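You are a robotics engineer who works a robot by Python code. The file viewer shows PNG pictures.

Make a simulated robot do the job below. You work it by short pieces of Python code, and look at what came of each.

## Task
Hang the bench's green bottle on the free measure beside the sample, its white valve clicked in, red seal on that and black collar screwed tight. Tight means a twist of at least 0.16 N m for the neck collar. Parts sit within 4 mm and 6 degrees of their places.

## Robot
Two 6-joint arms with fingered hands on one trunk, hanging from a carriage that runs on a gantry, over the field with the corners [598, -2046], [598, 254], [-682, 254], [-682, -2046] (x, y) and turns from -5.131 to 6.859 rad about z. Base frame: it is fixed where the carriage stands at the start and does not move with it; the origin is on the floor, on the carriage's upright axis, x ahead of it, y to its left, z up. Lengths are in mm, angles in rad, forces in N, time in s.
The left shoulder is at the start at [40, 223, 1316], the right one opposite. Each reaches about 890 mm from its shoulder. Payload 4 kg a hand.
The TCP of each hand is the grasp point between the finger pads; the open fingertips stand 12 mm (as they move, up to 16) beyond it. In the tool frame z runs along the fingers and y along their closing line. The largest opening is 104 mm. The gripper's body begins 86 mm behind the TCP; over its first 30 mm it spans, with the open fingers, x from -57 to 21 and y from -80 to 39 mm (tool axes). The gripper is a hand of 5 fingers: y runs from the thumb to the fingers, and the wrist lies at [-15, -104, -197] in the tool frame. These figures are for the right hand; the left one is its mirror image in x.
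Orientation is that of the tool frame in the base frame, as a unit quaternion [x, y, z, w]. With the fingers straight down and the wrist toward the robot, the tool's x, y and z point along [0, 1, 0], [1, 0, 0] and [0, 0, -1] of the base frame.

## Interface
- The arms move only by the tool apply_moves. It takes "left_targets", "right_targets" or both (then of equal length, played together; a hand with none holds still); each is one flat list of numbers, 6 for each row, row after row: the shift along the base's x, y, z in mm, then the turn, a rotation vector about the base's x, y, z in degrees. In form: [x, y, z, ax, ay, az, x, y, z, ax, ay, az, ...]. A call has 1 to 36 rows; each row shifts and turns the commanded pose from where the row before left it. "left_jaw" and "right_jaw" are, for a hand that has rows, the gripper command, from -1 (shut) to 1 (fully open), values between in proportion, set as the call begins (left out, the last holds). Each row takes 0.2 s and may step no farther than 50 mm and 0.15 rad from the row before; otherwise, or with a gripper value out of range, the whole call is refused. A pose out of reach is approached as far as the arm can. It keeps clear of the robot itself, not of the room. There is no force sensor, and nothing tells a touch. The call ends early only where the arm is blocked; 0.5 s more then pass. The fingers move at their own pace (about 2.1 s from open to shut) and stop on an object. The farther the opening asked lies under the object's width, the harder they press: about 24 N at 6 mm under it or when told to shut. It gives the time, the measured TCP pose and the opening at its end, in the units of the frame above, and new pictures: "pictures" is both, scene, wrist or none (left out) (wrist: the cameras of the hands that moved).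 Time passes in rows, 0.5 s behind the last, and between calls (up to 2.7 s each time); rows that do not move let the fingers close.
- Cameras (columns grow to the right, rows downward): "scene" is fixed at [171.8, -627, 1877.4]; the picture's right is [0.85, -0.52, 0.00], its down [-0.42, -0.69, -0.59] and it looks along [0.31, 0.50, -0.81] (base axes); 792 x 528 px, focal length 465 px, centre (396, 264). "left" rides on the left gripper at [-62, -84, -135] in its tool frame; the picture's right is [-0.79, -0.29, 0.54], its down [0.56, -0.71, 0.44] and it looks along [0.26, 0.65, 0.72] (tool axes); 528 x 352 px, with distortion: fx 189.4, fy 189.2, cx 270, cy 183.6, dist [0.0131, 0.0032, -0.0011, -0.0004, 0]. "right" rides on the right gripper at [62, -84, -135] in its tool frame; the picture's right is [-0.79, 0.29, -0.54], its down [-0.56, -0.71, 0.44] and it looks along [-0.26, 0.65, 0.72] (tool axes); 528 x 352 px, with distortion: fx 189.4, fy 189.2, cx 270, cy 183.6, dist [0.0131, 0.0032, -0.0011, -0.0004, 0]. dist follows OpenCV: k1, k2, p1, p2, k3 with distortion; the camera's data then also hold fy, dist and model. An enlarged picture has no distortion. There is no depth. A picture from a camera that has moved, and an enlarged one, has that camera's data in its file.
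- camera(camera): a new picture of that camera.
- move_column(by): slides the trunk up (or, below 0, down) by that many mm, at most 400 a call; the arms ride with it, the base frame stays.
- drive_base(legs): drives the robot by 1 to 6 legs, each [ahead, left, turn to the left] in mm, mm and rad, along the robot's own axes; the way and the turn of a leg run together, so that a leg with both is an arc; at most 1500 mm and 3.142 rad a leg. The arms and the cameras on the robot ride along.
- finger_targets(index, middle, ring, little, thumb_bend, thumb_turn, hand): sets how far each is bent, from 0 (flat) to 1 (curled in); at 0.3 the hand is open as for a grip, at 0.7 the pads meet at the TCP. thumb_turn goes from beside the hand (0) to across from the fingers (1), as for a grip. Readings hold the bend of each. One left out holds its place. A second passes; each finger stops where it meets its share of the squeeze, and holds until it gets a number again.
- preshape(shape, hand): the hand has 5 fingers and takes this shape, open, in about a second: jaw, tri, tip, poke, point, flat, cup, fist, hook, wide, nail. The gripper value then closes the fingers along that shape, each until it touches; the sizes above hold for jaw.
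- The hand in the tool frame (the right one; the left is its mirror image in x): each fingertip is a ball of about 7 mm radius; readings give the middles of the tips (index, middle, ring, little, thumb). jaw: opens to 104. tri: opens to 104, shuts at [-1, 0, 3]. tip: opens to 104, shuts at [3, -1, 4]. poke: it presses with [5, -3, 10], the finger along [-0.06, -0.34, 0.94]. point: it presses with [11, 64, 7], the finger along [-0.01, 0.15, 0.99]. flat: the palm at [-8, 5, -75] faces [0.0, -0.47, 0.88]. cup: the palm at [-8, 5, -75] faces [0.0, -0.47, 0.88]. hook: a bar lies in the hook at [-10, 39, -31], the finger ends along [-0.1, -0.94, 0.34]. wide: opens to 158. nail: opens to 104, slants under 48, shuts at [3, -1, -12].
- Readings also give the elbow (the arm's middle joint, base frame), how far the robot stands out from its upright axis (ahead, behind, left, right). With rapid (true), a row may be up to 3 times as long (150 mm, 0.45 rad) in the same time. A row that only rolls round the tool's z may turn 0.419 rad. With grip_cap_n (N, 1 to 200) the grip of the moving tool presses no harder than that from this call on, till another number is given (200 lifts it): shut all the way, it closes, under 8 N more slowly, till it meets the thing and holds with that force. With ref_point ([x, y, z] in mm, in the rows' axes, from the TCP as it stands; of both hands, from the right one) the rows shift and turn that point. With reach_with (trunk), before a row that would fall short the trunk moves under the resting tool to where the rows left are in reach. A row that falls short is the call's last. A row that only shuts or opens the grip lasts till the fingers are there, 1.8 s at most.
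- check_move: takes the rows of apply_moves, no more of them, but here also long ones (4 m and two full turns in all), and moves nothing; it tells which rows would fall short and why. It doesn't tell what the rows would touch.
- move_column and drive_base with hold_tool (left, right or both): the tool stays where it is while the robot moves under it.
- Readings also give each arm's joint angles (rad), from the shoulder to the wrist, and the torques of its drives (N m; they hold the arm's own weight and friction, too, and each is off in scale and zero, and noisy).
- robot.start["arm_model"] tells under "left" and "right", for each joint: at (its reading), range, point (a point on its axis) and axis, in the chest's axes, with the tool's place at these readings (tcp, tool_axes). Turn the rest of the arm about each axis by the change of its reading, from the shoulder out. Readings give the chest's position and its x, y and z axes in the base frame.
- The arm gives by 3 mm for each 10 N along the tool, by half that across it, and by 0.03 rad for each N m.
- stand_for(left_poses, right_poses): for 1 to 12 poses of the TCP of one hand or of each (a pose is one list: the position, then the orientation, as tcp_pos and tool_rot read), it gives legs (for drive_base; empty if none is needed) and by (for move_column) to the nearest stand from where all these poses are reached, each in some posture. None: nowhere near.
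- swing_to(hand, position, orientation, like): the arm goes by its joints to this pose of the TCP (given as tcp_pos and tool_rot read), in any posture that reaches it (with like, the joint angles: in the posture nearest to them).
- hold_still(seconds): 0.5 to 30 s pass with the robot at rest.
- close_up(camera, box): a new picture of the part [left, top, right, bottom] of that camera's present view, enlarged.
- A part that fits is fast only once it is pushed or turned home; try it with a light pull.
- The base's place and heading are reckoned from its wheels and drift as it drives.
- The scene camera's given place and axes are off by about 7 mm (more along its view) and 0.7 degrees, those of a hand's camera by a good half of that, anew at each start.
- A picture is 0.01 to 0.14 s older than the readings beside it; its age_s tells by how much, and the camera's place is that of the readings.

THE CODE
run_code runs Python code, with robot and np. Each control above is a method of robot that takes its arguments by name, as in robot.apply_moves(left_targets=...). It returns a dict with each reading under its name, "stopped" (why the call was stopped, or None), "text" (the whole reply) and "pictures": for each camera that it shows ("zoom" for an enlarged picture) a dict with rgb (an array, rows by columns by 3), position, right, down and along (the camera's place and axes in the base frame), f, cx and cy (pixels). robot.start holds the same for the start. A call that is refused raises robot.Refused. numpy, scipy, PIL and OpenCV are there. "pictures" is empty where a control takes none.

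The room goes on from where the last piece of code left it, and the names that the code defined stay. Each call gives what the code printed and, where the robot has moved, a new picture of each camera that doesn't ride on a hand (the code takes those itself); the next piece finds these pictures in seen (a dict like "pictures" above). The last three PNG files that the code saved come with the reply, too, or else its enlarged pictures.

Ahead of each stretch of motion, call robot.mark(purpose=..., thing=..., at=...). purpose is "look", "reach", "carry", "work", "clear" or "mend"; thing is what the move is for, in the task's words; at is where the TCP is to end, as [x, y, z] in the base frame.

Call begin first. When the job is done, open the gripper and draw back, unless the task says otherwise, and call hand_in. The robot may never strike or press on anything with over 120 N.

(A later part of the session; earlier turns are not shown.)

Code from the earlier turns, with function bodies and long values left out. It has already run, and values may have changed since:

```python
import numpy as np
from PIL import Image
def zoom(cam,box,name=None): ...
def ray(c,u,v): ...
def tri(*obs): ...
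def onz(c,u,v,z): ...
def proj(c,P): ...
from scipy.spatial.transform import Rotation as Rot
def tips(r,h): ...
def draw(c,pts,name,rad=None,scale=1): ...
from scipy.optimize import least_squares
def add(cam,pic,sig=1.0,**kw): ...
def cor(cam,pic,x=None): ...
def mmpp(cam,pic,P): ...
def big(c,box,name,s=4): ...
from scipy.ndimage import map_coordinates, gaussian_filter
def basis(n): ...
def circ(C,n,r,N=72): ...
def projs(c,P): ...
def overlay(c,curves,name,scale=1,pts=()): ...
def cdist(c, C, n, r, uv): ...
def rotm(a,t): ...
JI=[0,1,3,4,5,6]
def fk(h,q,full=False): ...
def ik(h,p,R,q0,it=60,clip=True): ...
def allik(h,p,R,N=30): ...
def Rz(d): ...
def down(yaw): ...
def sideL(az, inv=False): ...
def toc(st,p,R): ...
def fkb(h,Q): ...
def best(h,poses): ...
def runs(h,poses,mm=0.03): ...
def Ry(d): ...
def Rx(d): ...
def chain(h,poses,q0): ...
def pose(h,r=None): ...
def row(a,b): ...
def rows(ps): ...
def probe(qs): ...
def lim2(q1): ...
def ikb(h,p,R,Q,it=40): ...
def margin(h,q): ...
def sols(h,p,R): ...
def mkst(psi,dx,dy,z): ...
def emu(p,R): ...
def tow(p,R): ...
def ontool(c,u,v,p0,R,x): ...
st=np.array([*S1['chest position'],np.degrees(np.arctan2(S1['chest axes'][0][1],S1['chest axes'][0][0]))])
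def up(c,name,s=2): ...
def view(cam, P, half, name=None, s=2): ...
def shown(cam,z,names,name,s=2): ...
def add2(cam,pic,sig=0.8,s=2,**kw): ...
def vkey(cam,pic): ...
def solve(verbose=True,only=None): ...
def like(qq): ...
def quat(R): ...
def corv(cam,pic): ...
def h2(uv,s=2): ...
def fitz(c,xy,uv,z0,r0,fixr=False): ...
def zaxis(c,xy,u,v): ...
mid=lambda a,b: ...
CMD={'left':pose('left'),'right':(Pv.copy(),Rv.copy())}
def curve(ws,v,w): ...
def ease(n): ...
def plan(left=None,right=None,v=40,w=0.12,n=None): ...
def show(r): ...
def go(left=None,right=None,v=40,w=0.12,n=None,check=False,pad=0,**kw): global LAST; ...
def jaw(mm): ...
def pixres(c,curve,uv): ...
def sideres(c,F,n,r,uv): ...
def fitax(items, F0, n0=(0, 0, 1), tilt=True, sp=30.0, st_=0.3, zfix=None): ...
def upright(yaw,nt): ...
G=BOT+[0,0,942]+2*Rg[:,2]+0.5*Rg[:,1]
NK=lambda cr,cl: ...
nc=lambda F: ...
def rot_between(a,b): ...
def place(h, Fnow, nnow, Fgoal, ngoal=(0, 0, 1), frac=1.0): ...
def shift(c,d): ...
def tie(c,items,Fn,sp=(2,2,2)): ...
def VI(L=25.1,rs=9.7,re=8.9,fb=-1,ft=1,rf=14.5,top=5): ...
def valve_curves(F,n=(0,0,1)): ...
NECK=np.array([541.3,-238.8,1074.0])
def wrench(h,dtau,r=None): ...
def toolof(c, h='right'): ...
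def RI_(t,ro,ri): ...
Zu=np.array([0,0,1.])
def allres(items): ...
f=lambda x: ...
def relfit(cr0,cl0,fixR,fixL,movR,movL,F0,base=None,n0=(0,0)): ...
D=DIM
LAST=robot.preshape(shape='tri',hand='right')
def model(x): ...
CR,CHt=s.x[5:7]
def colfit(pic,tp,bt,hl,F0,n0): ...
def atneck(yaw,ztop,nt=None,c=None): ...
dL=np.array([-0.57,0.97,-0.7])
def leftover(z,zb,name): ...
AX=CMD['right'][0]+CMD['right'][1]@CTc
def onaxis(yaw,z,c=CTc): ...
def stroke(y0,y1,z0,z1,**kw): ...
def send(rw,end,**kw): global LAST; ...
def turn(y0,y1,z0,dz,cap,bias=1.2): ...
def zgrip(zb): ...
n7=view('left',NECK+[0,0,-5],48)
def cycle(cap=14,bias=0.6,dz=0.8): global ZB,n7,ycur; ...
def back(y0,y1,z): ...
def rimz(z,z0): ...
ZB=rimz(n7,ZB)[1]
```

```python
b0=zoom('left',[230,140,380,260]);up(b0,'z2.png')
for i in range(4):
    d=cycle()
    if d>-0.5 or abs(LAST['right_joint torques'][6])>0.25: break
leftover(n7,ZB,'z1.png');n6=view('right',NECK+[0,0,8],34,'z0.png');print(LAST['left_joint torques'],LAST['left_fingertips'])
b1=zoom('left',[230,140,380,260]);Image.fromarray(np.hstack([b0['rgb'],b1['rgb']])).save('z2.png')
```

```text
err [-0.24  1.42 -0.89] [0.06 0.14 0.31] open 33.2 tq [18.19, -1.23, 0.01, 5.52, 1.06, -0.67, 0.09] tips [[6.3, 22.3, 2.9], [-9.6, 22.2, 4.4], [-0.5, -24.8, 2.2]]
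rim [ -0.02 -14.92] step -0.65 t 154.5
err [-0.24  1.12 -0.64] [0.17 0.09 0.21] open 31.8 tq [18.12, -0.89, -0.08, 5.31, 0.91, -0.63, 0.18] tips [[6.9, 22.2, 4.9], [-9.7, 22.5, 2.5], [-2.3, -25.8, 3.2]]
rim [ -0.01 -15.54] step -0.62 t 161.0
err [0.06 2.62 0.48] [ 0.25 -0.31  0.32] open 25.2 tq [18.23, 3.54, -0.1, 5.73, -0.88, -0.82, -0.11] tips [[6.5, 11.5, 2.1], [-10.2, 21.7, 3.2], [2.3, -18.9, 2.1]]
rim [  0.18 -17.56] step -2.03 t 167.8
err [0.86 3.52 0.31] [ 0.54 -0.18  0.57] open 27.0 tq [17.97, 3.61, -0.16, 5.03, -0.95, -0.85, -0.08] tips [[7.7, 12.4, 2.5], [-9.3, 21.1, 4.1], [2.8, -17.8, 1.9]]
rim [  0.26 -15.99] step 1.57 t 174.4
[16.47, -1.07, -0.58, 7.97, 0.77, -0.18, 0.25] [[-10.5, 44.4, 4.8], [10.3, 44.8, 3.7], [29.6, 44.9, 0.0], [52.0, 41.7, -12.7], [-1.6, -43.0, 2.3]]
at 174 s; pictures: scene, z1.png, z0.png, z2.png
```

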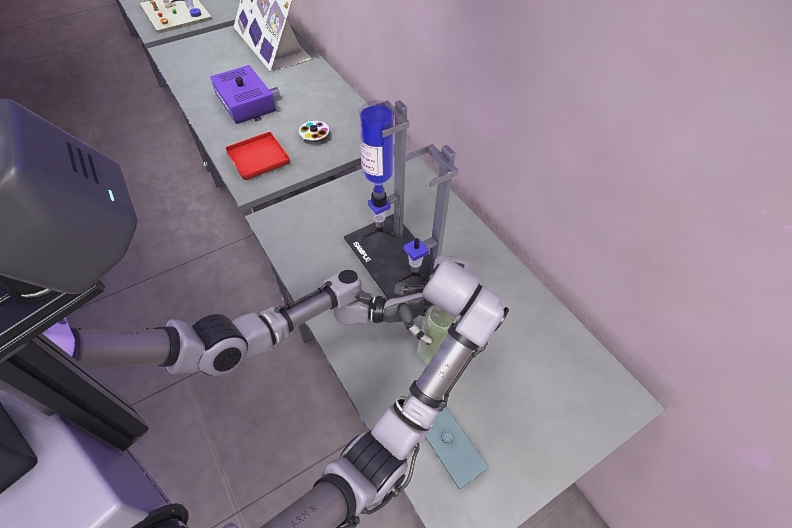

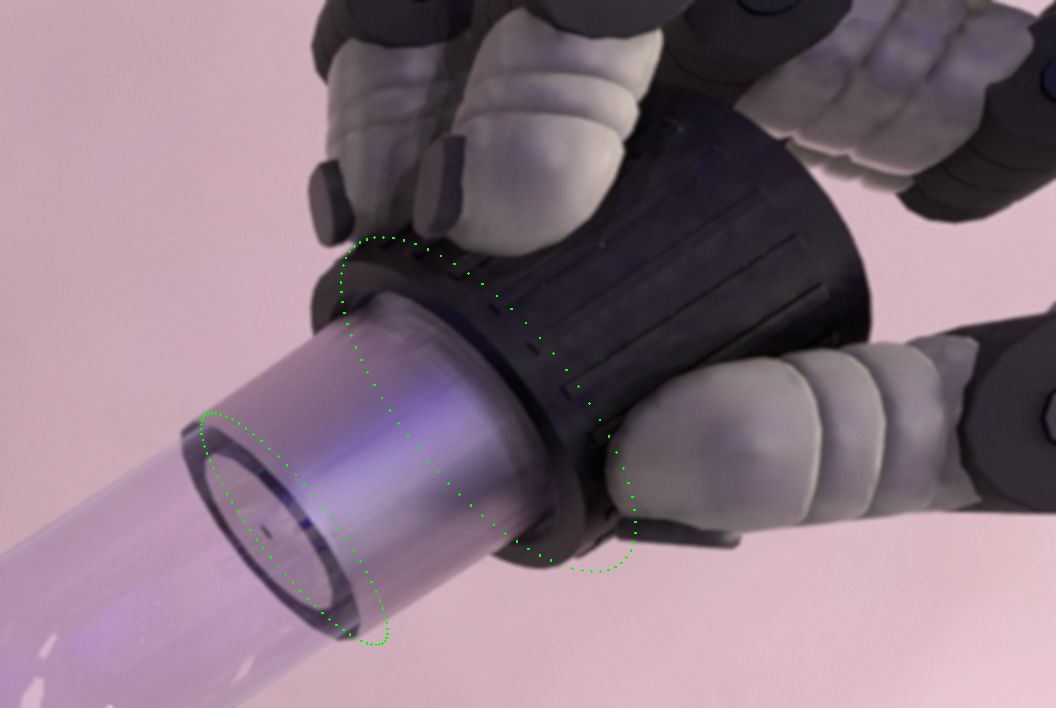

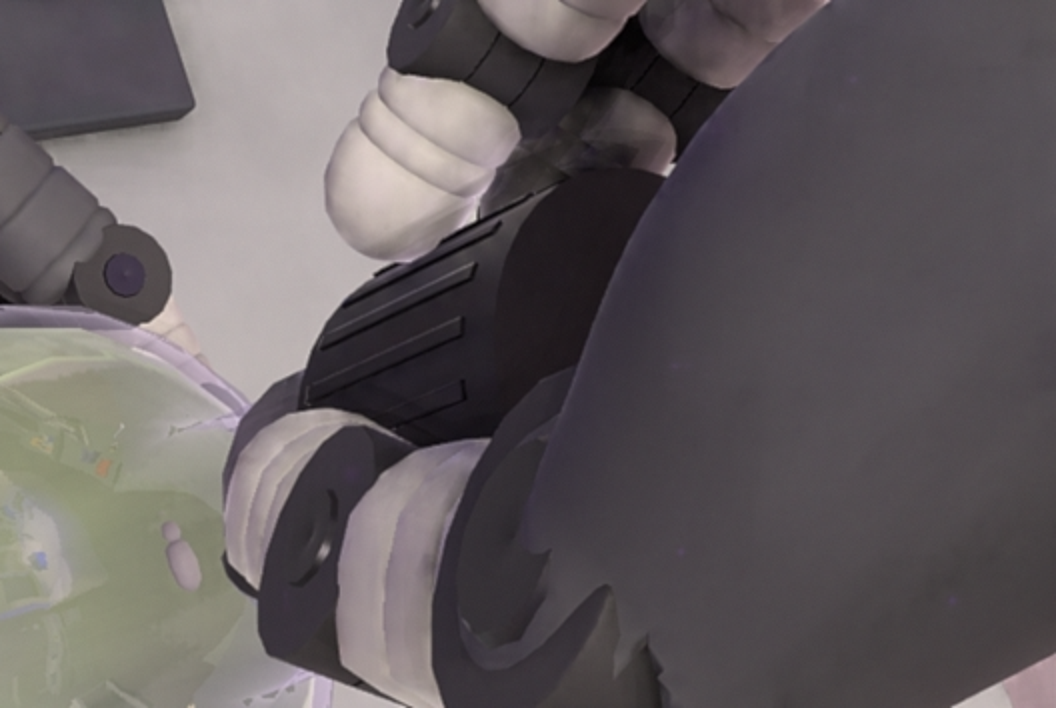

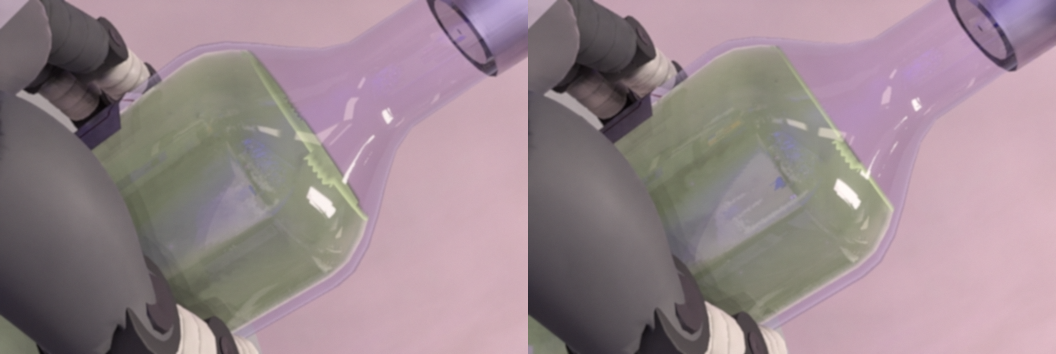

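```python
def wrench6(h,dtau,P0,r=None):
    r=r or LAST;qq=np.array(r[h+'_joint angles'])[JI];p,R,P,A=fk(h,qq,True);pc=toc(st,P0,np.eye(3))[0]
    J=np.c_[np.cross(A,pc-P)/1000,A];sg=np.array([.7,.7,.4,.25,.2,.05])
    pri=np.diag(1/np.array([20,20,20,.1,.1,1.]));M=np.r_[J/sg[:,None],pri];w=np.linalg.lstsq(M,np.r_[-np.array(dtau)[JI]/sg,np.zeros(6)],rcond=None)[0]
    return Rz(st[3])@w[:3],Rz(st[3])@w[3:],np.sqrt(np.diag(np.linalg.inv(M.T@M)))[5]
free=np.array([18.0,-1.0,0,5.5,0.95,-0.45,0.08])
print(wrench6('right',np.array(LAST['right_joint torques'])-free,[550,-247,1075]))
n7a=n7
robot.mark(purpose='work',thing='black collar',at=onaxis(95,zgrip(-16)+1)[0].tolist())
send([np.zeros(6)],CMD['right'],right_jaw=jaw(62))
n7=view('left',NECK+[0,0,-8],48);leftover(n7,-16,'z1.png');print(rimz(n7,-16));show(LAST);print(LAST['left_joint torques'],LAST['left_fingertips'],LAST['right_joint torques'])
n6=view('right',NECK+[0,0,8],34,'z0.png')
```

```text
(array([-5.1 ,  6.04,  1.4 ]), array([0.01, 0.  , 0.15]), np.float64(0.08971564403995362))
[ -0.16 -15.66]
left at [ 540.  -241.2  941.5] err [-1.34  0.74 -0.5 ] rot err [ 0.09 -0.28 -0.08] open 69.3 q [ 0.65 -0.21  0.74  1.55 -0.85 -0.22]
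right at [ 539.6 -235.4 1070.5] err [ 0.86  3.22 -1.39] rot err [-0.03 -0.08  0.31] open 64.1 q [ 0.77  0.02  1.45 -2.83  1.61  2.72]
t 176.3 stopped None chest [-106.5, -321.8, 1317.4]
[18.19, -3.53, -0.35, 6.92, 0.58, 0.37, -0.03] [[-8.7, 43.2, 3.2], [9.4, 44.1, 3.3], [29.7, 44.3, 0.9], [52.0, 41.7, -12.7], [-0.1, -43.6, 2.9]] [18.72, -1.06, -0.09, 5.96, 0.96, -0.64, 0.06]
at 176 s; pictures: scene, z1.png, z0.png
```

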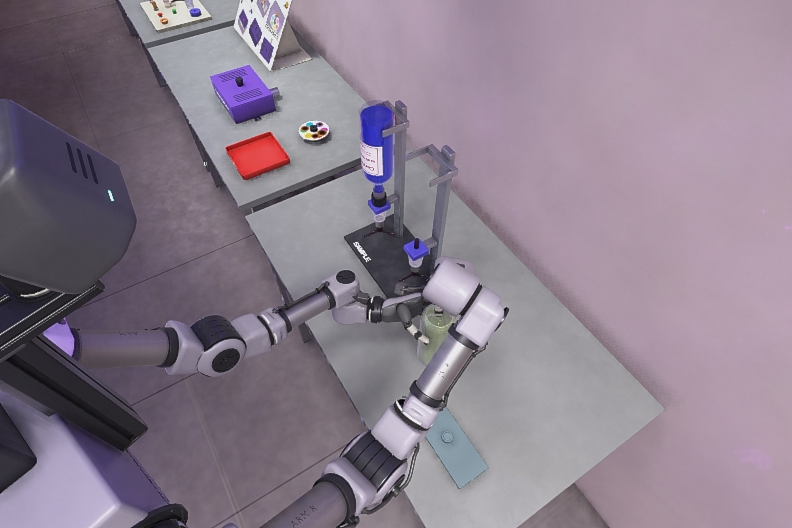

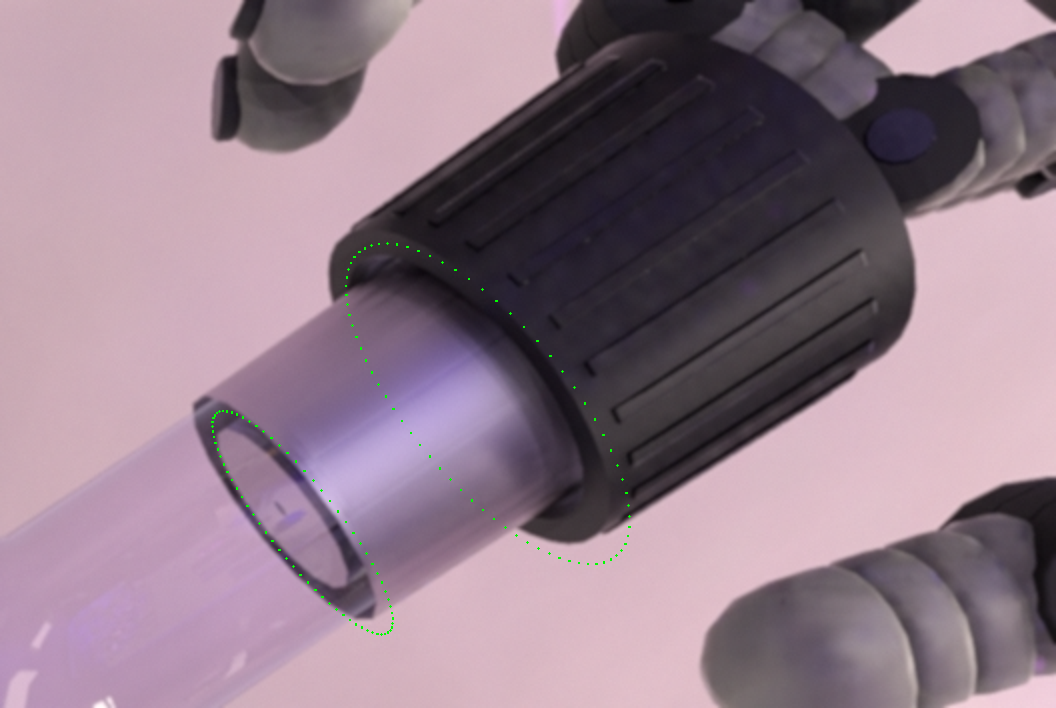

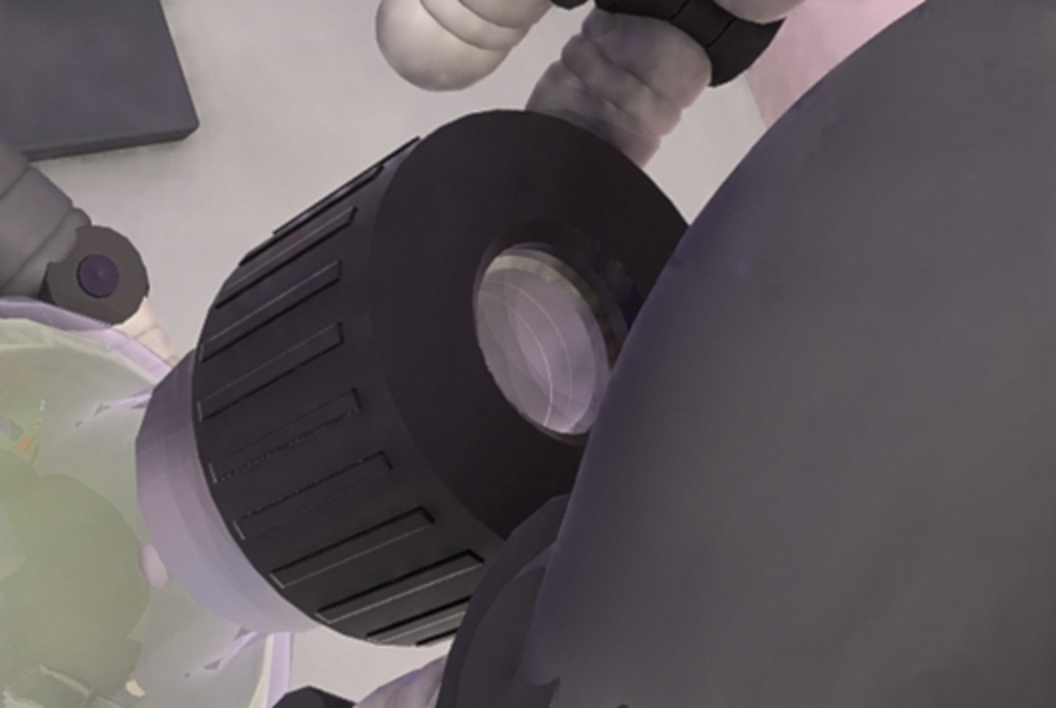

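```python
ct2,cn2=colfit(n6,[(505,110),(420,138),(370,280),(410,440),(500,538),(620,150),(688,225)],[(193,390),(215,490),(290,600),(400,646),(205,315)],None,NECK+[0,0,12],Zu)
p,R=CMD['right'];top_=p+R@ct2;print(top_,AX)
AX_old=AX.copy();AX=np.array([top_[0],top_[1],0]);AX[:2]=0.7*AX[:2]+0.3*(AX_old[:2]+[2.0,2.0]);print(AX)
zt=zgrip(-15.7)+0.5
tgt=onaxis(84,zt);robot.mark(purpose='work',thing='black collar',at=tgt[0].tolist())
go(right=[tgt],w=0.14,right_jaw=jaw(54))
send([np.zeros(6)],tgt,right_jaw=-1,grip_cap_n=200)
T0=np.array(LAST['right_joint torques']);print(T0,LAST['right_fingertips'],LAST['left_joint torques']);show(LAST)
na=view('left',NECK+[0,0,-8],48);ra0=view('right',NECK+[0,0,4],36)
def twist(y):
    go(right=[onaxis(y,zt-0.4)],n=2);dT=np.array(LAST['right_joint torques'])-T0
    print(y,'dT',dT,wrench6('right',dT,[AX[0],AX[1],1070]),np.array(LAST['right_fingertips'])[[0,1,4]].tolist())
twist(72)
nb=view('left',NECK+[0,0,-8],48);rb0=view('right',NECK+[0,0,4],36)
Image.fromarray(np.vstack([np.hstack([na['rgb'],nb['rgb']]),np.hstack([ra0['rgb'],rb0['rgb']])])).save('z0.png')
```

```text
F [ 542.72 -237.43 1085.05] tilt deg [ 0.82 -0.38] rms px 0.82 sd [0.34 0.18 0.46] [0.45 0.54]
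in tool [ -4.61   2.45 -12.47] axis [-1.87  1.45]
[ 543.41 -240.03 1084.5 ] [ 539.7  -239.72 1089.06]
[ 542.9  -239.34    0.  ]
left at [ 540.3 -240.9  941.5] err [-1.04  1.04 -0.5 ] rot err [ 0.2  -0.27 -0.19] open 69.3 q [ 0.65 -0.21  0.75  1.54 -0.85 -0.22]
right at [ 541.7 -237.3 1073.4] err [ 0.23  1.77 -1.26] rot err [0.11 0.14 0.39] open 53.6 q [ 0.93  0.08  1.07 -2.48  1.69  2.09]
t 178.0 stopped None chest [-106.4, -321.8, 1317.4]
[21.12 -0.43 -0.06  6.41  1.45 -0.37  0.13] [[7.4, 23.5, 3.4], [-10.1, 20.6, 4.5], [-26.4, -7.5, -59.5], [-42.6, -8.8, -64.7], [-0.1, -23.8, 2.9]] [18.21, -5.29, -0.36, 6.75, 0.72, 0.06, 0.17]
left at [ 540.2 -241.   941.4] err [-1.14  0.94 -0.6 ] rot err [ 0.28 -0.43 -0.14] open 69.3 q [ 0.65 -0.21  0.74  1.55 -0.85 -0.23]
right at [ 541.7 -237.7 1073. ] err [ 0.23  1.37 -1.66] rot err [-0.01  0.03  0.27] open 29.6 q [ 0.93  0.08  1.07 -2.48  1.69  2.09]
t 179.7 stopped None chest [-106.4, -321.8, 1317.4]
left at [ 540.5 -240.9  941.7] err [-0.84  1.04 -0.3 ] rot err [ 0.22 -0.38 -0.31] open 69.3 q [ 0.66 -0.21  0.73  1.55 -0.86 -0.23]
right at [ 541.  -237.3 1074.5] err [-0.55  1.48  0.24] rot err [0.03 0.12 0.87] open 27.8 q [ 0.87  0.07  1.2  -2.55  1.65  2.29]
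t 180.6 stopped None chest [-106.2, -321.7, 1317.3]
72 dT [-0.75  1.24  0.07 -0.48 -0.54 -0.54  0.13] (array([-2.49,  0.01,  1.83]), array([-0.01, -0.  ,  0.28]), np.float64(0.08797464804259238)) [[7.1, 21.7, 3.8], [-10.6, 22.0, 4.0], [-5.0, -24.3, 2.5]]
at 181 s; pictures: scene, z0.png
```

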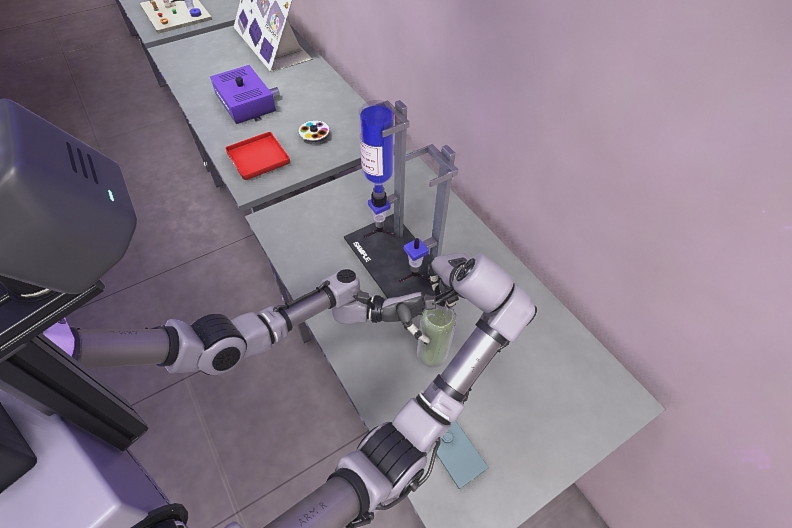

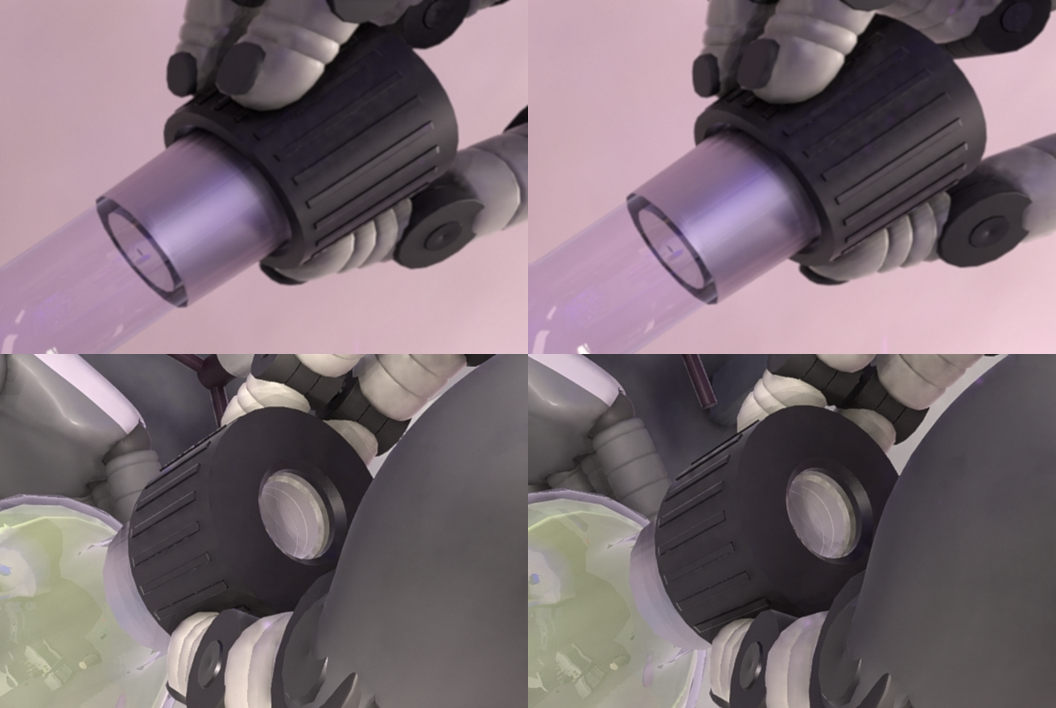

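```python
twist(63)
nc_=view('left',NECK+[0,0,-8],48);rc0=view('right',NECK+[0,0,4],36)
Image.fromarray(np.vstack([np.hstack([nb['rgb'],nc_['rgb']]),np.hstack([rb0['rgb'],rc0['rgb']])])).save('z0.png');print(LAST['left_joint torques'])
```

```text
left at [ 540.4 -241.1  942.2] err [-0.94  0.84  0.2 ] rot err [ 0.15 -0.33 -0.95] open 68.7 q [ 0.67 -0.21  0.72  1.56 -0.87 -0.23]
right at [ 541.6 -236.3 1073.9] err [-0.06  2.28 -0.36] rot err [0.15 0.14 1.24] open 26.1 q [ 0.84  0.06  1.29 -2.63  1.63  2.44]
t 181.7 stopped None chest [-106.5, -321.8, 1317.4]
63 dT [-1.86  0.63 -0.04  0.02 -0.77 -0.51  0.39] (array([-1.64, -0.48,  2.11]), array([-0.  ,  0.03,  0.59]), np.float64(0.0892071413364379)) [[7.3, 22.3, 4.0], [-10.6, 21.2, 4.2], [-3.9, -23.8, 3.1]]
[18.41, -5.32, -0.71, 7.52, 1.17, 0.21, 0.24]
at 182 s; pictures: scene, z0.png
```

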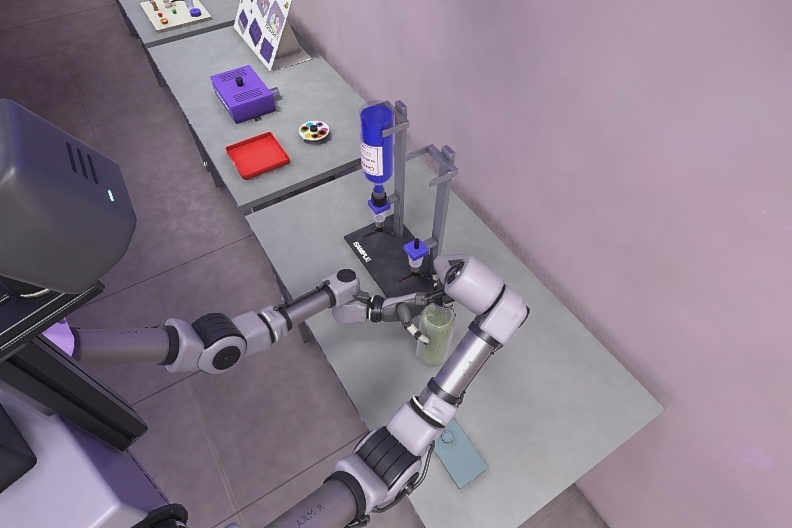

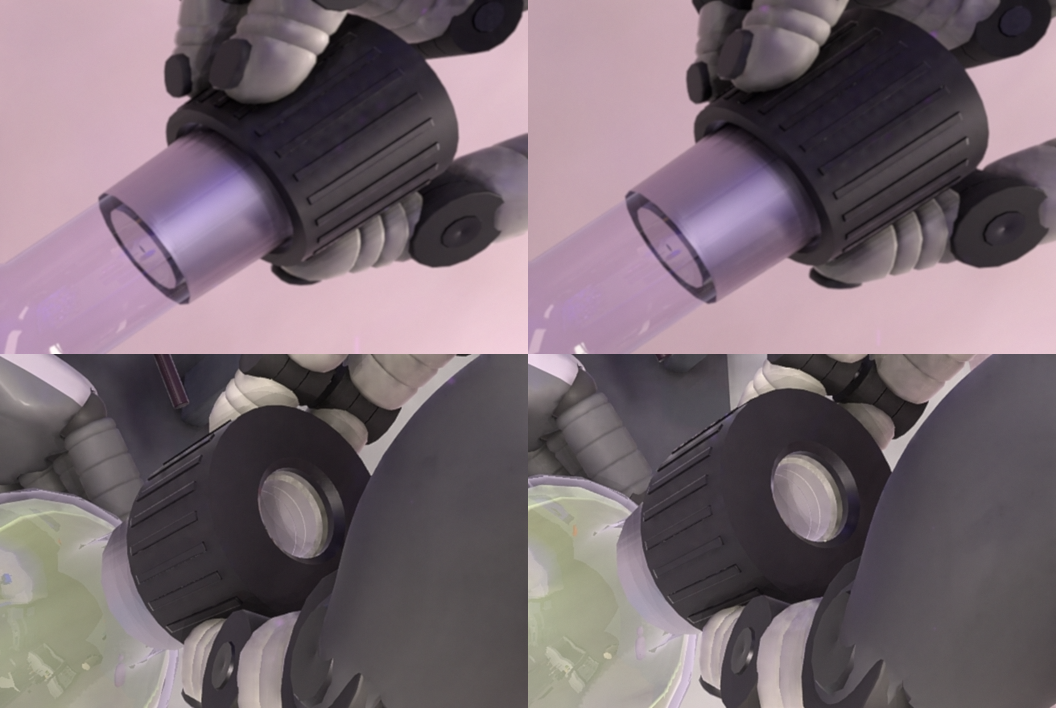

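```python
SP=np.array([607.3,-45.8,0]);BA=np.array([0,-0.5,-2.]);HC=144.6;HB=139.
def atsp(x,y,zc,az):   # collar face centre -> left TCP, bottle upside down
    R=sideL(az,1);return (np.array([x,y,zc+HC])-R@BA,R)
AZH=-8
qnow=np.array(LAST['left_joint angles'])[JI]
W1=(G+[-3,8,25],sideL(-78));W2=(np.array([490,-190,1010.]),sideL(-76))
q2_,_=ik('left',*toc(st,*W2),qnow);W3=atsp(490,-56,1022,AZH);q3_,_=ik('left',*toc(st,*W3),[0.6,0,1.7,1.2,-1.2,-2.4]);print(q2_,q3_)
roll=[]
for f in np.linspace(0,1,9)[1:]:
    p,R=tow(*fk('left',q2_+(q3_-q2_)*f));roll.append((p+np.sin(np.pi*f)**.8*np.array([-70,0,8]),R))
path=[W1,W2]+roll+[atsp(545,-46,1019,AZH),atsp(SP[0],SP[1],1019,AZH),atsp(SP[0],SP[1],980,AZH)]
def boxd(P,lo,hi): return np.linalg.norm(np.maximum(0,np.maximum(np.array(lo)-P,P-np.array(hi))),axis=1)
def clear(p,R):
    s=np.linspace(-HC+15,HB-5,28);rad=np.where(s>-45,40,np.where(s>-75,30,21));P=p+R@BA+np.outer(s,R[:,0])
    ob={'meas':([556,-95,800],[660,0,885]),'blk':([583,-70,885],[680,-22,1014]),'post':([663,-62,800],[685,-30,1260]),'fork':([595,-94,1230],[663,-2,1245]),'samp':([567,85,870],[690,180,1275]),'table':([300,-700,700],[900,300,810])}
    return {k:int((boxd(P,*v)-rad).min()) for k,v in ob.items()},P[0],P[-1]
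qq=qnow
for p,R in path:
    qq,ok=ik('left',*toc(st,p,R),qq,clip=False);c_,a,b=clear(p,R);print(np.round(p),'m',round(margin('left',qq),2),ok,qq,c_,np.round(a),np.round(b))
print(robot.check_move(left_targets=rows([CMD['left']]+path))['text'])
PARK=(np.array([470,-430,1010.]),down(80));print(sols('right',*PARK))
```

```text
[ 0.38 -0.19  1.42  1.23 -0.97  0.28] [ 0.5   0.04  1.84  1.25 -1.22 -2.3 ]
[ 538. -234.  967.] m 0.07 True [ 0.6  -0.22  0.92  1.42 -0.88 -0.05] {'meas': 98, 'blk': 128, 'post': 171, 'fork': 179, 'samp': 278, 'table': -17} [ 537. -232. 1097.] [ 537. -232.  833.]
[ 490. -190. 1010.] m 0.02 True [ 0.38 -0.19  1.42  1.23 -0.97  0.28] {'meas': 74, 'blk': 110, 'post': 174, 'fork': 147, 'samp': 244, 'table': 26} [ 489. -188. 1140.] [ 489. -188.  876.]
[ 455. -177. 1024.] m 0.04 True [ 0.3  -0.16  1.62  1.2  -1.03  0.02] {'meas': 42, 'blk': 76, 'post': 151, 'fork': 204, 'samp': 195, 'table': 50} [ 421. -213. 1144.] [ 487. -137.  900.]
[ 433. -162. 1036.] m 0.08 True [ 0.26 -0.12  1.76  1.2  -1.08 -0.28] {'meas': 43, 'blk': 50, 'post': 130, 'fork': 219, 'samp': 148, 'table': 91} [ 372. -228. 1129.] [495. -89. 942.]
[ 422. -143. 1050.] m 0.12 True [ 0.25 -0.08  1.86  1.21 -1.11 -0.58] {'meas': 85, 'blk': 39, 'post': 119, 'fork': 204, 'samp': 108, 'table': 148} [ 341. -231. 1101.] [503. -50. 999.]
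[ 421. -123. 1066.] m 0.17 True [ 0.26 -0.03  1.92  1.23 -1.13 -0.89] {'meas': 146, 'blk': 50, 'post': 114, 'fork': 145, 'samp': 82, 'table': 215} [ 333. -218. 1067.] [ 509.  -23. 1066.]
[ 428. -103. 1086.] m 0.21 True [ 0.29  0.    1.95  1.24 -1.15 -1.22] {'meas': 199, 'blk': 103, 'post': 114, 'fork': 85, 'samp': 71, 'table': 206} [ 346. -191. 1037.] [ 510.  -10. 1137.]
[ 443.  -84. 1110.] m 0.24 True [ 0.34  0.03  1.95  1.25 -1.17 -1.56] {'meas': 197, 'blk': 131, 'post': 118, 'fork': 52, 'samp': 75, 'table': 187} [ 379. -151. 1019.] [ 506.  -13. 1204.]
[ 463.  -68. 1137.] m 0.26 True [ 0.41  0.04  1.92  1.26 -1.19 -1.92] {'meas': 163, 'blk': 117, 'post': 126, 'fork': 59, 'samp': 94, 'table': 186} [ 428. -104. 1018.] [ 497.  -30. 1261.]
[ 492.  -57. 1167.] m 0.29 True [ 0.5   0.04  1.84  1.25 -1.22 -2.3 ] {'meas': 144, 'blk': 74, 'post': 133, 'fork': 65, 'samp': 120, 'table': 206} [ 490.  -56. 1037.] [ 490.  -56. 1301.]
[ 547.  -47. 1164.] m 0.33 True [ 0.65  0.02  1.58  1.28 -1.19 -2.42] {'meas': 128, 'blk': 21, 'post': 78, 'fork': 10, 'samp': 92, 'table': 203} [ 545.  -46. 1034.] [ 545.  -46. 1298.]
[ 609.  -47. 1164.] m 0.34 True [ 0.84 -0.01  1.24  1.31 -1.14 -2.58] {'meas': 128, 'blk': -1, 'post': 15, 'fork': -40, 'samp': 90, 'table': 203} [ 607.  -46. 1034.] [ 607.  -46. 1298.]
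[ 609.  -47. 1125.] m 0.31 True [ 0.81 -0.01  1.16  1.36 -1.12 -2.69] {'meas': 88, 'blk': -21, 'post': 15, 'fork': -40, 'samp': 90, 'table': 163} [607. -46. 995.] [ 607.  -46. 1259.]
every row is in reach
left fingertips at the last pose, as now bent (base frame): [[608.0, -87.0, 1115.0], [607.0, -89.0, 1134.0], [604.0, -88.0, 1154.0], [591.0, -84.0, 1176.0], [619.0, -3.0, 1124.0]]
[([0.47, 0.36, 1.87, 0.98, -1.86, -0.68], 0.15), ([0.5, 0.53, 1.49, -2.05, 1.68, 2.16], 0.33)]
at 182 s; pictures: scene
```

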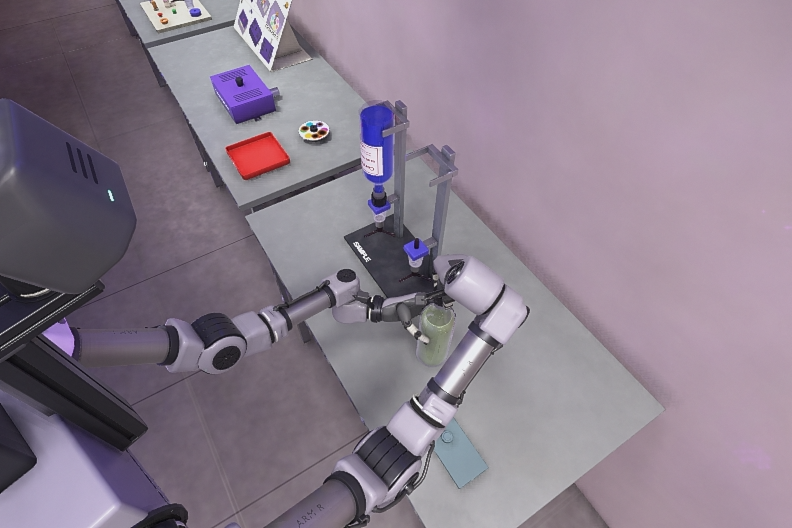

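```python
p,R=CMD['right'];robot.mark(purpose='clear',thing='black collar',at=PARK[0].tolist())
send([np.zeros(6)],CMD['right'],right_jaw=jaw(62))
go(right=[(p+[0,0,32],R),([520,-320,1108],down(70)),PARK],right_jaw=jaw(80))
TL0=np.array(LAST['left_joint torques']);print(TL0)
h0=zoom('left',[130,60,490,330]);nz0=view('left',NECK+[0,0,-8],48);print('rim',rimz(nz0,-15.8))
robot.mark(purpose='carry',thing='green bottle',at=atsp(SP[0],SP[1],982,AZH)[0].tolist())
go(left=[W1],n=4)
print(LAST['left_joint torques'],wrench('left',np.array(LAST['left_joint torques'])-TL0),LAST['left_fingertips'])
h1=zoom('left',[130,60,490,330]);Image.fromarray(np.hstack([h0['rgb'],h1['rgb']])).save('z0.png')
Image.fromarray(np.dstack([h0['rgb'].mean(2),h1['rgb'].mean(2),h1['rgb'].mean(2)]).astype(np.uint8)).resize((1056,708)).save('z1.png')
r=robot.camera(camera='right')['pictures']['right'];up(r,'z2.png')
```

```text
left at [ 541.4 -241.7  940.5] err [ 0.06  0.24 -1.5 ] rot err [ 0.34 -0.48 -0.08] open 68.8 q [ 0.65 -0.21  0.74  1.55 -0.85 -0.23]
right at [ 472.3 -428.1 1009. ] err [ 2.3  1.9 -1. ] rot err [0.   0.   0.24] open 80.0 q [ 0.5   0.52  1.49 -2.05  1.68  2.15]
t 185.8 stopped None chest [-106.3, -321.8, 1317.4]
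[19.15 -4.12 -0.44  7.04  0.91  0.1   0.22]
rim [  6.73 -16.21]
left at [ 538.4 -232.4  968.3] err [0.06 1.54 1.3 ] rot err [-0.09  0.28  0.11] open 68.7 q [ 0.6  -0.22  0.92  1.42 -0.88 -0.04]
right at [ 470.1 -427.1 1008. ] err [ 0.1  2.9 -2. ] rot err [0.01 0.11 0.24] open 80.0 q [ 0.5   0.52  1.49 -2.05  1.68  2.16]
t 187.9 stopped None chest [-107.9, -322.5, 1315.1]
[26.06, -8.14, -0.59, 12.58, 2.98, 0.04, 0.43] [ -1.29   1.1  -11.36] [[-9.7, 41.9, 4.1], [10.1, 43.2, 3.5], [29.7, 44.3, 0.9], [51.8, 41.1, -12.8], [0.1, -43.3, 3.4]]
at 188 s; pictures: scene, z0.png, z1.png, z2.png
```

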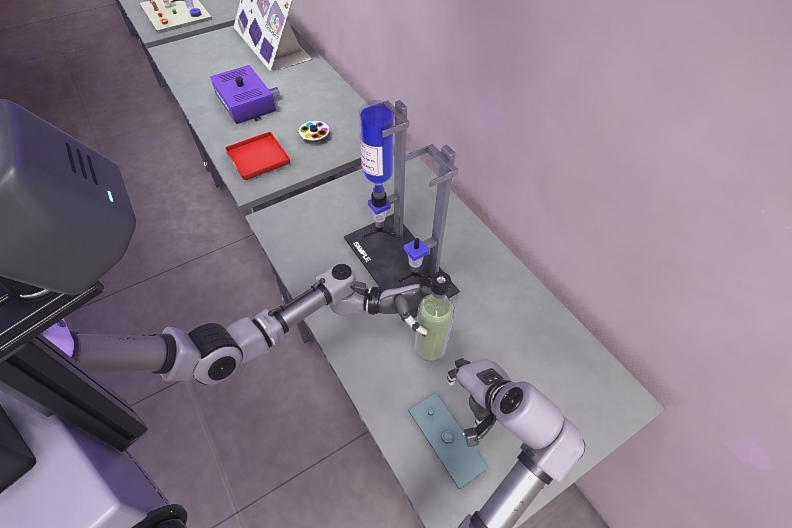

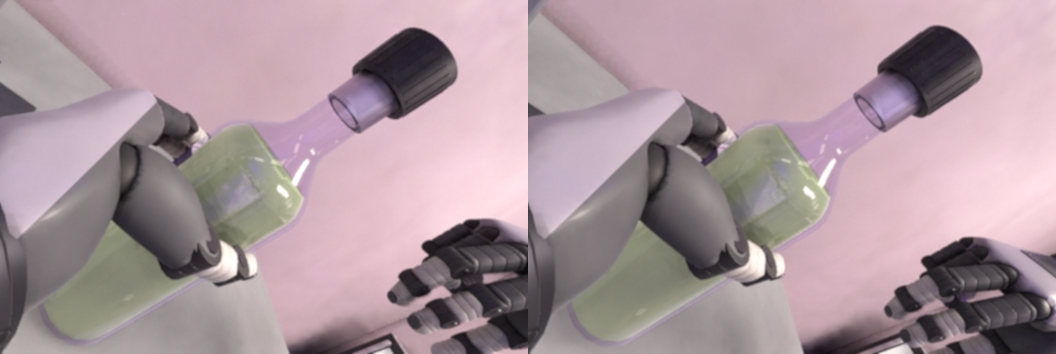

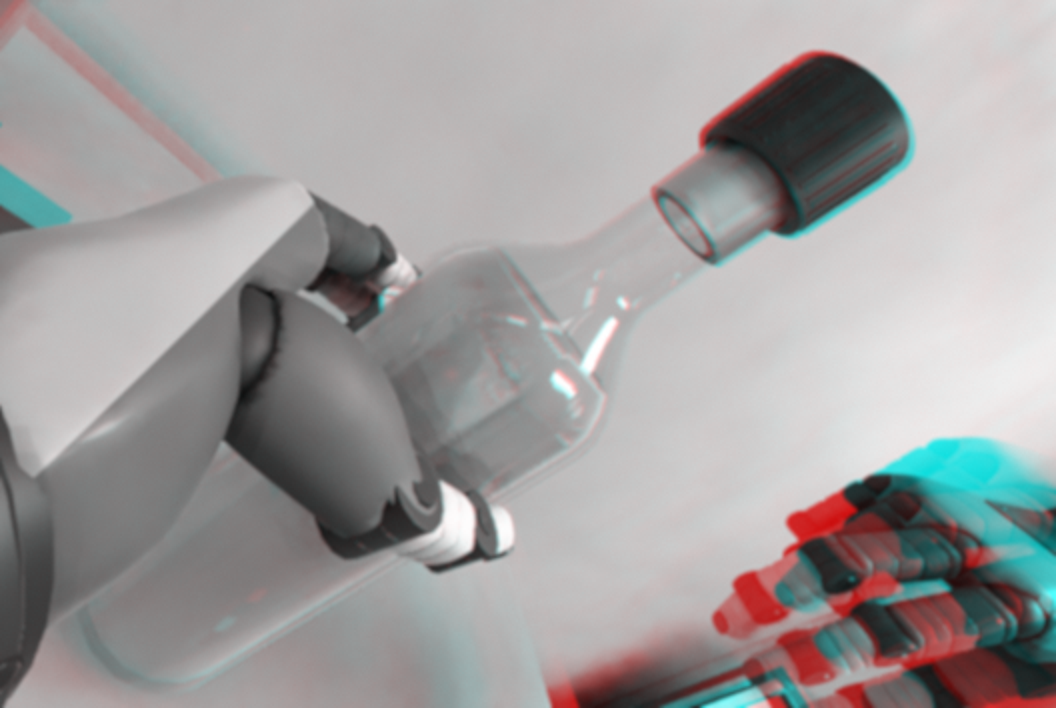

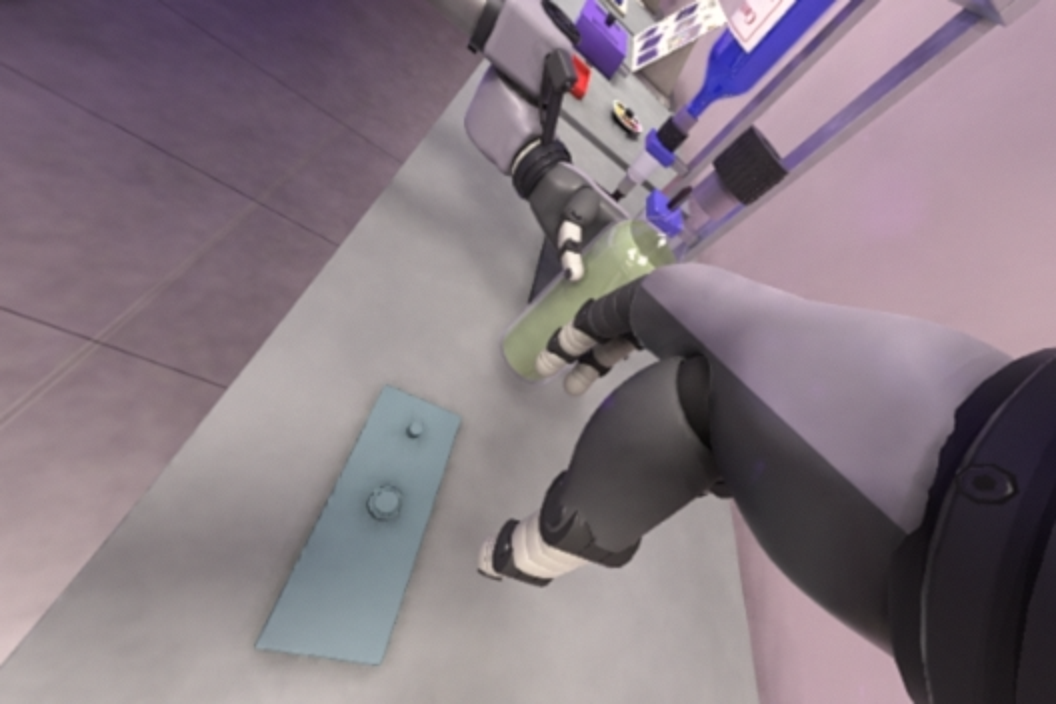

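```python
pl,Rl=pose('left')
e1=view('left',pl+[0,0,120],50,'z0.png');e2=view('scene',pl+[0,0,10],50,'z1.png');e3=view('right',pl+[0,0,10],75,'z2.png')
```

```text
at 188 s; pictures: z0.png, z1.png, z2.png
```

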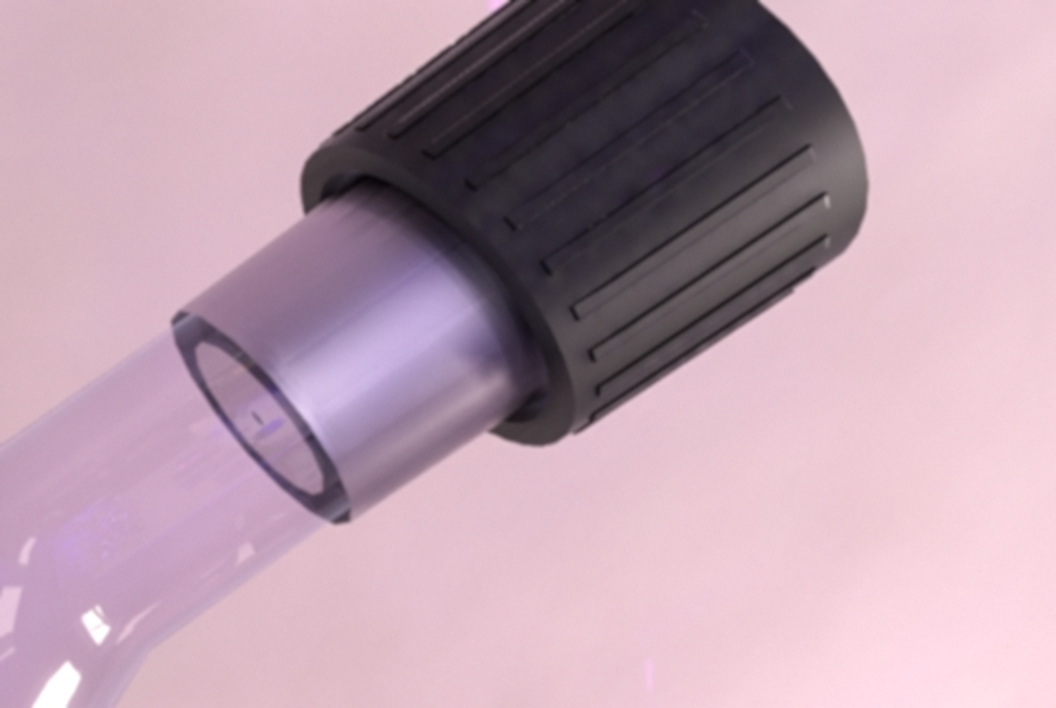

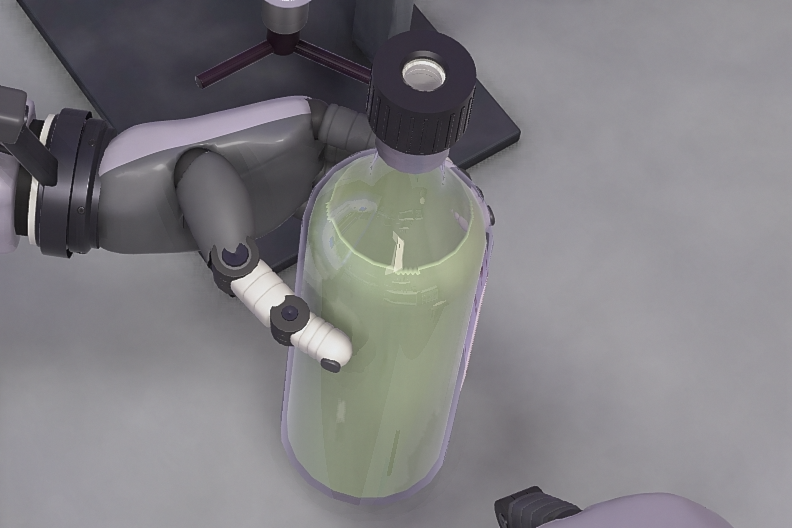

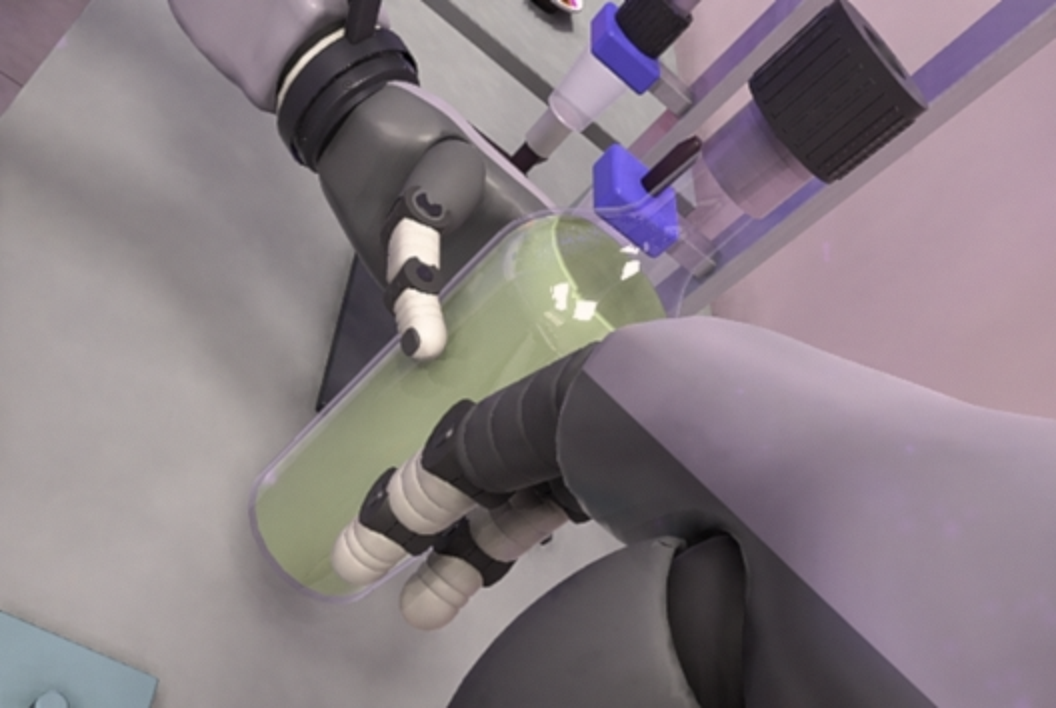

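```python
c1,c2,c3=cor('left',e1),cor('scene',e2),cor('right',e3)
SL=-(11.5+35.7)
def bfit(items,F0,n0,cams,verbose=True):
    a,b,n0=basis(n0)
    def model(x):
        F=np.array(F0)+x[:3];n=n0+x[3]*a+x[4]*b;n/=np.linalg.norm(n);cs=[shift(c,x[6+3*i:9+3*i]) for i,c in enumerate(cams)]
        return [(cs[k],F,n,o,(x[5] if r is None else r),uv) for k,o,r,uv in items],F,n,cs
    s=least_squares(lambda x:np.r_[allres(model(x)[0]),x[6:]/1.0,(x[5]-39)/1.],np.r_[np.zeros(5),39,np.zeros(3*len(cams))],loss='soft_l1',x_scale=[1,1,1,.01,.01,1]+[1]*3*len(cams))
    _,F,n,cs=model(s.x);print('F',F,'tilt',np.degrees(n[:2]),'R',s.x[5].round(1),'cams',s.x[6:],'rms',np.sqrt(np.mean(s.fun**2)).round(2));return F,n,cs
items=[(0,0,CR,h2([(790,30),(845,110),(868,185),(855,238)])),(0,-CHt,CR-.1,h2([(301,185),(312,153),(540,446),(500,435),(570,434)])),(0,None,CR+.3,h2([(400,85),(480,20),(650,385),(760,310)])),(0,SL,14.5,h2([(172,330),(215,410),(290,492),(338,522)])),(0,None,14.5,h2([(200,297),(290,222),(380,500),(470,443)])),
 (1,0,CR,[(424,30),(372,70),(476,80),(385,43),(462,45)]),(1,None,None,[(290,340),(283,410),(452,430),(475,330)]),
 (2,0,CR,h2([(842,1),(927,108)])),(2,-CHt,CR,h2([(749,80),(828,183)])),(2,None,None,h2([(300,425),(360,370),(470,268)]))]
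F,n,cs=bfit(items,pl+[0,0,144.6],Zu,[c1,c2,c3])
p,R=toolof(e1,'left');p=p+(cs[0]['position']-c1['position']);BF,BN=R.T@(F-p),R.T@n;print('collar face in tool',BF,'axis',BN*100,'axis at x=0',BF-BN*BF[0]/BN[0])
def bcurves(F,n): return [circ(F,n,CR),circ(F-CHt*n,n,CR),circ(F+SL*n,n,14.5),circ(F-283.6*n,n,39),circ(F-115*n,n,39)]
overlay(cs[1],bcurves(F,n),'z1.png');overlay(cs[2],bcurves(F,n),'z2.png',2)
```

```text
F [ 544.05 -223.35 1109.99] tilt [2.24 1.81] R 39.3 cams [-3.18 -0.06 -0.23  1.12  0.12  0.49  0.21 -0.06 -0.23] rms 1.15
collar face in tool [-144.71    7.34   -6.61] axis [-99.9    3.8   -2.23] axis at x=0 [ 0.    1.83 -3.39]
at 188 s; pictures: z1.png, z2.png
```

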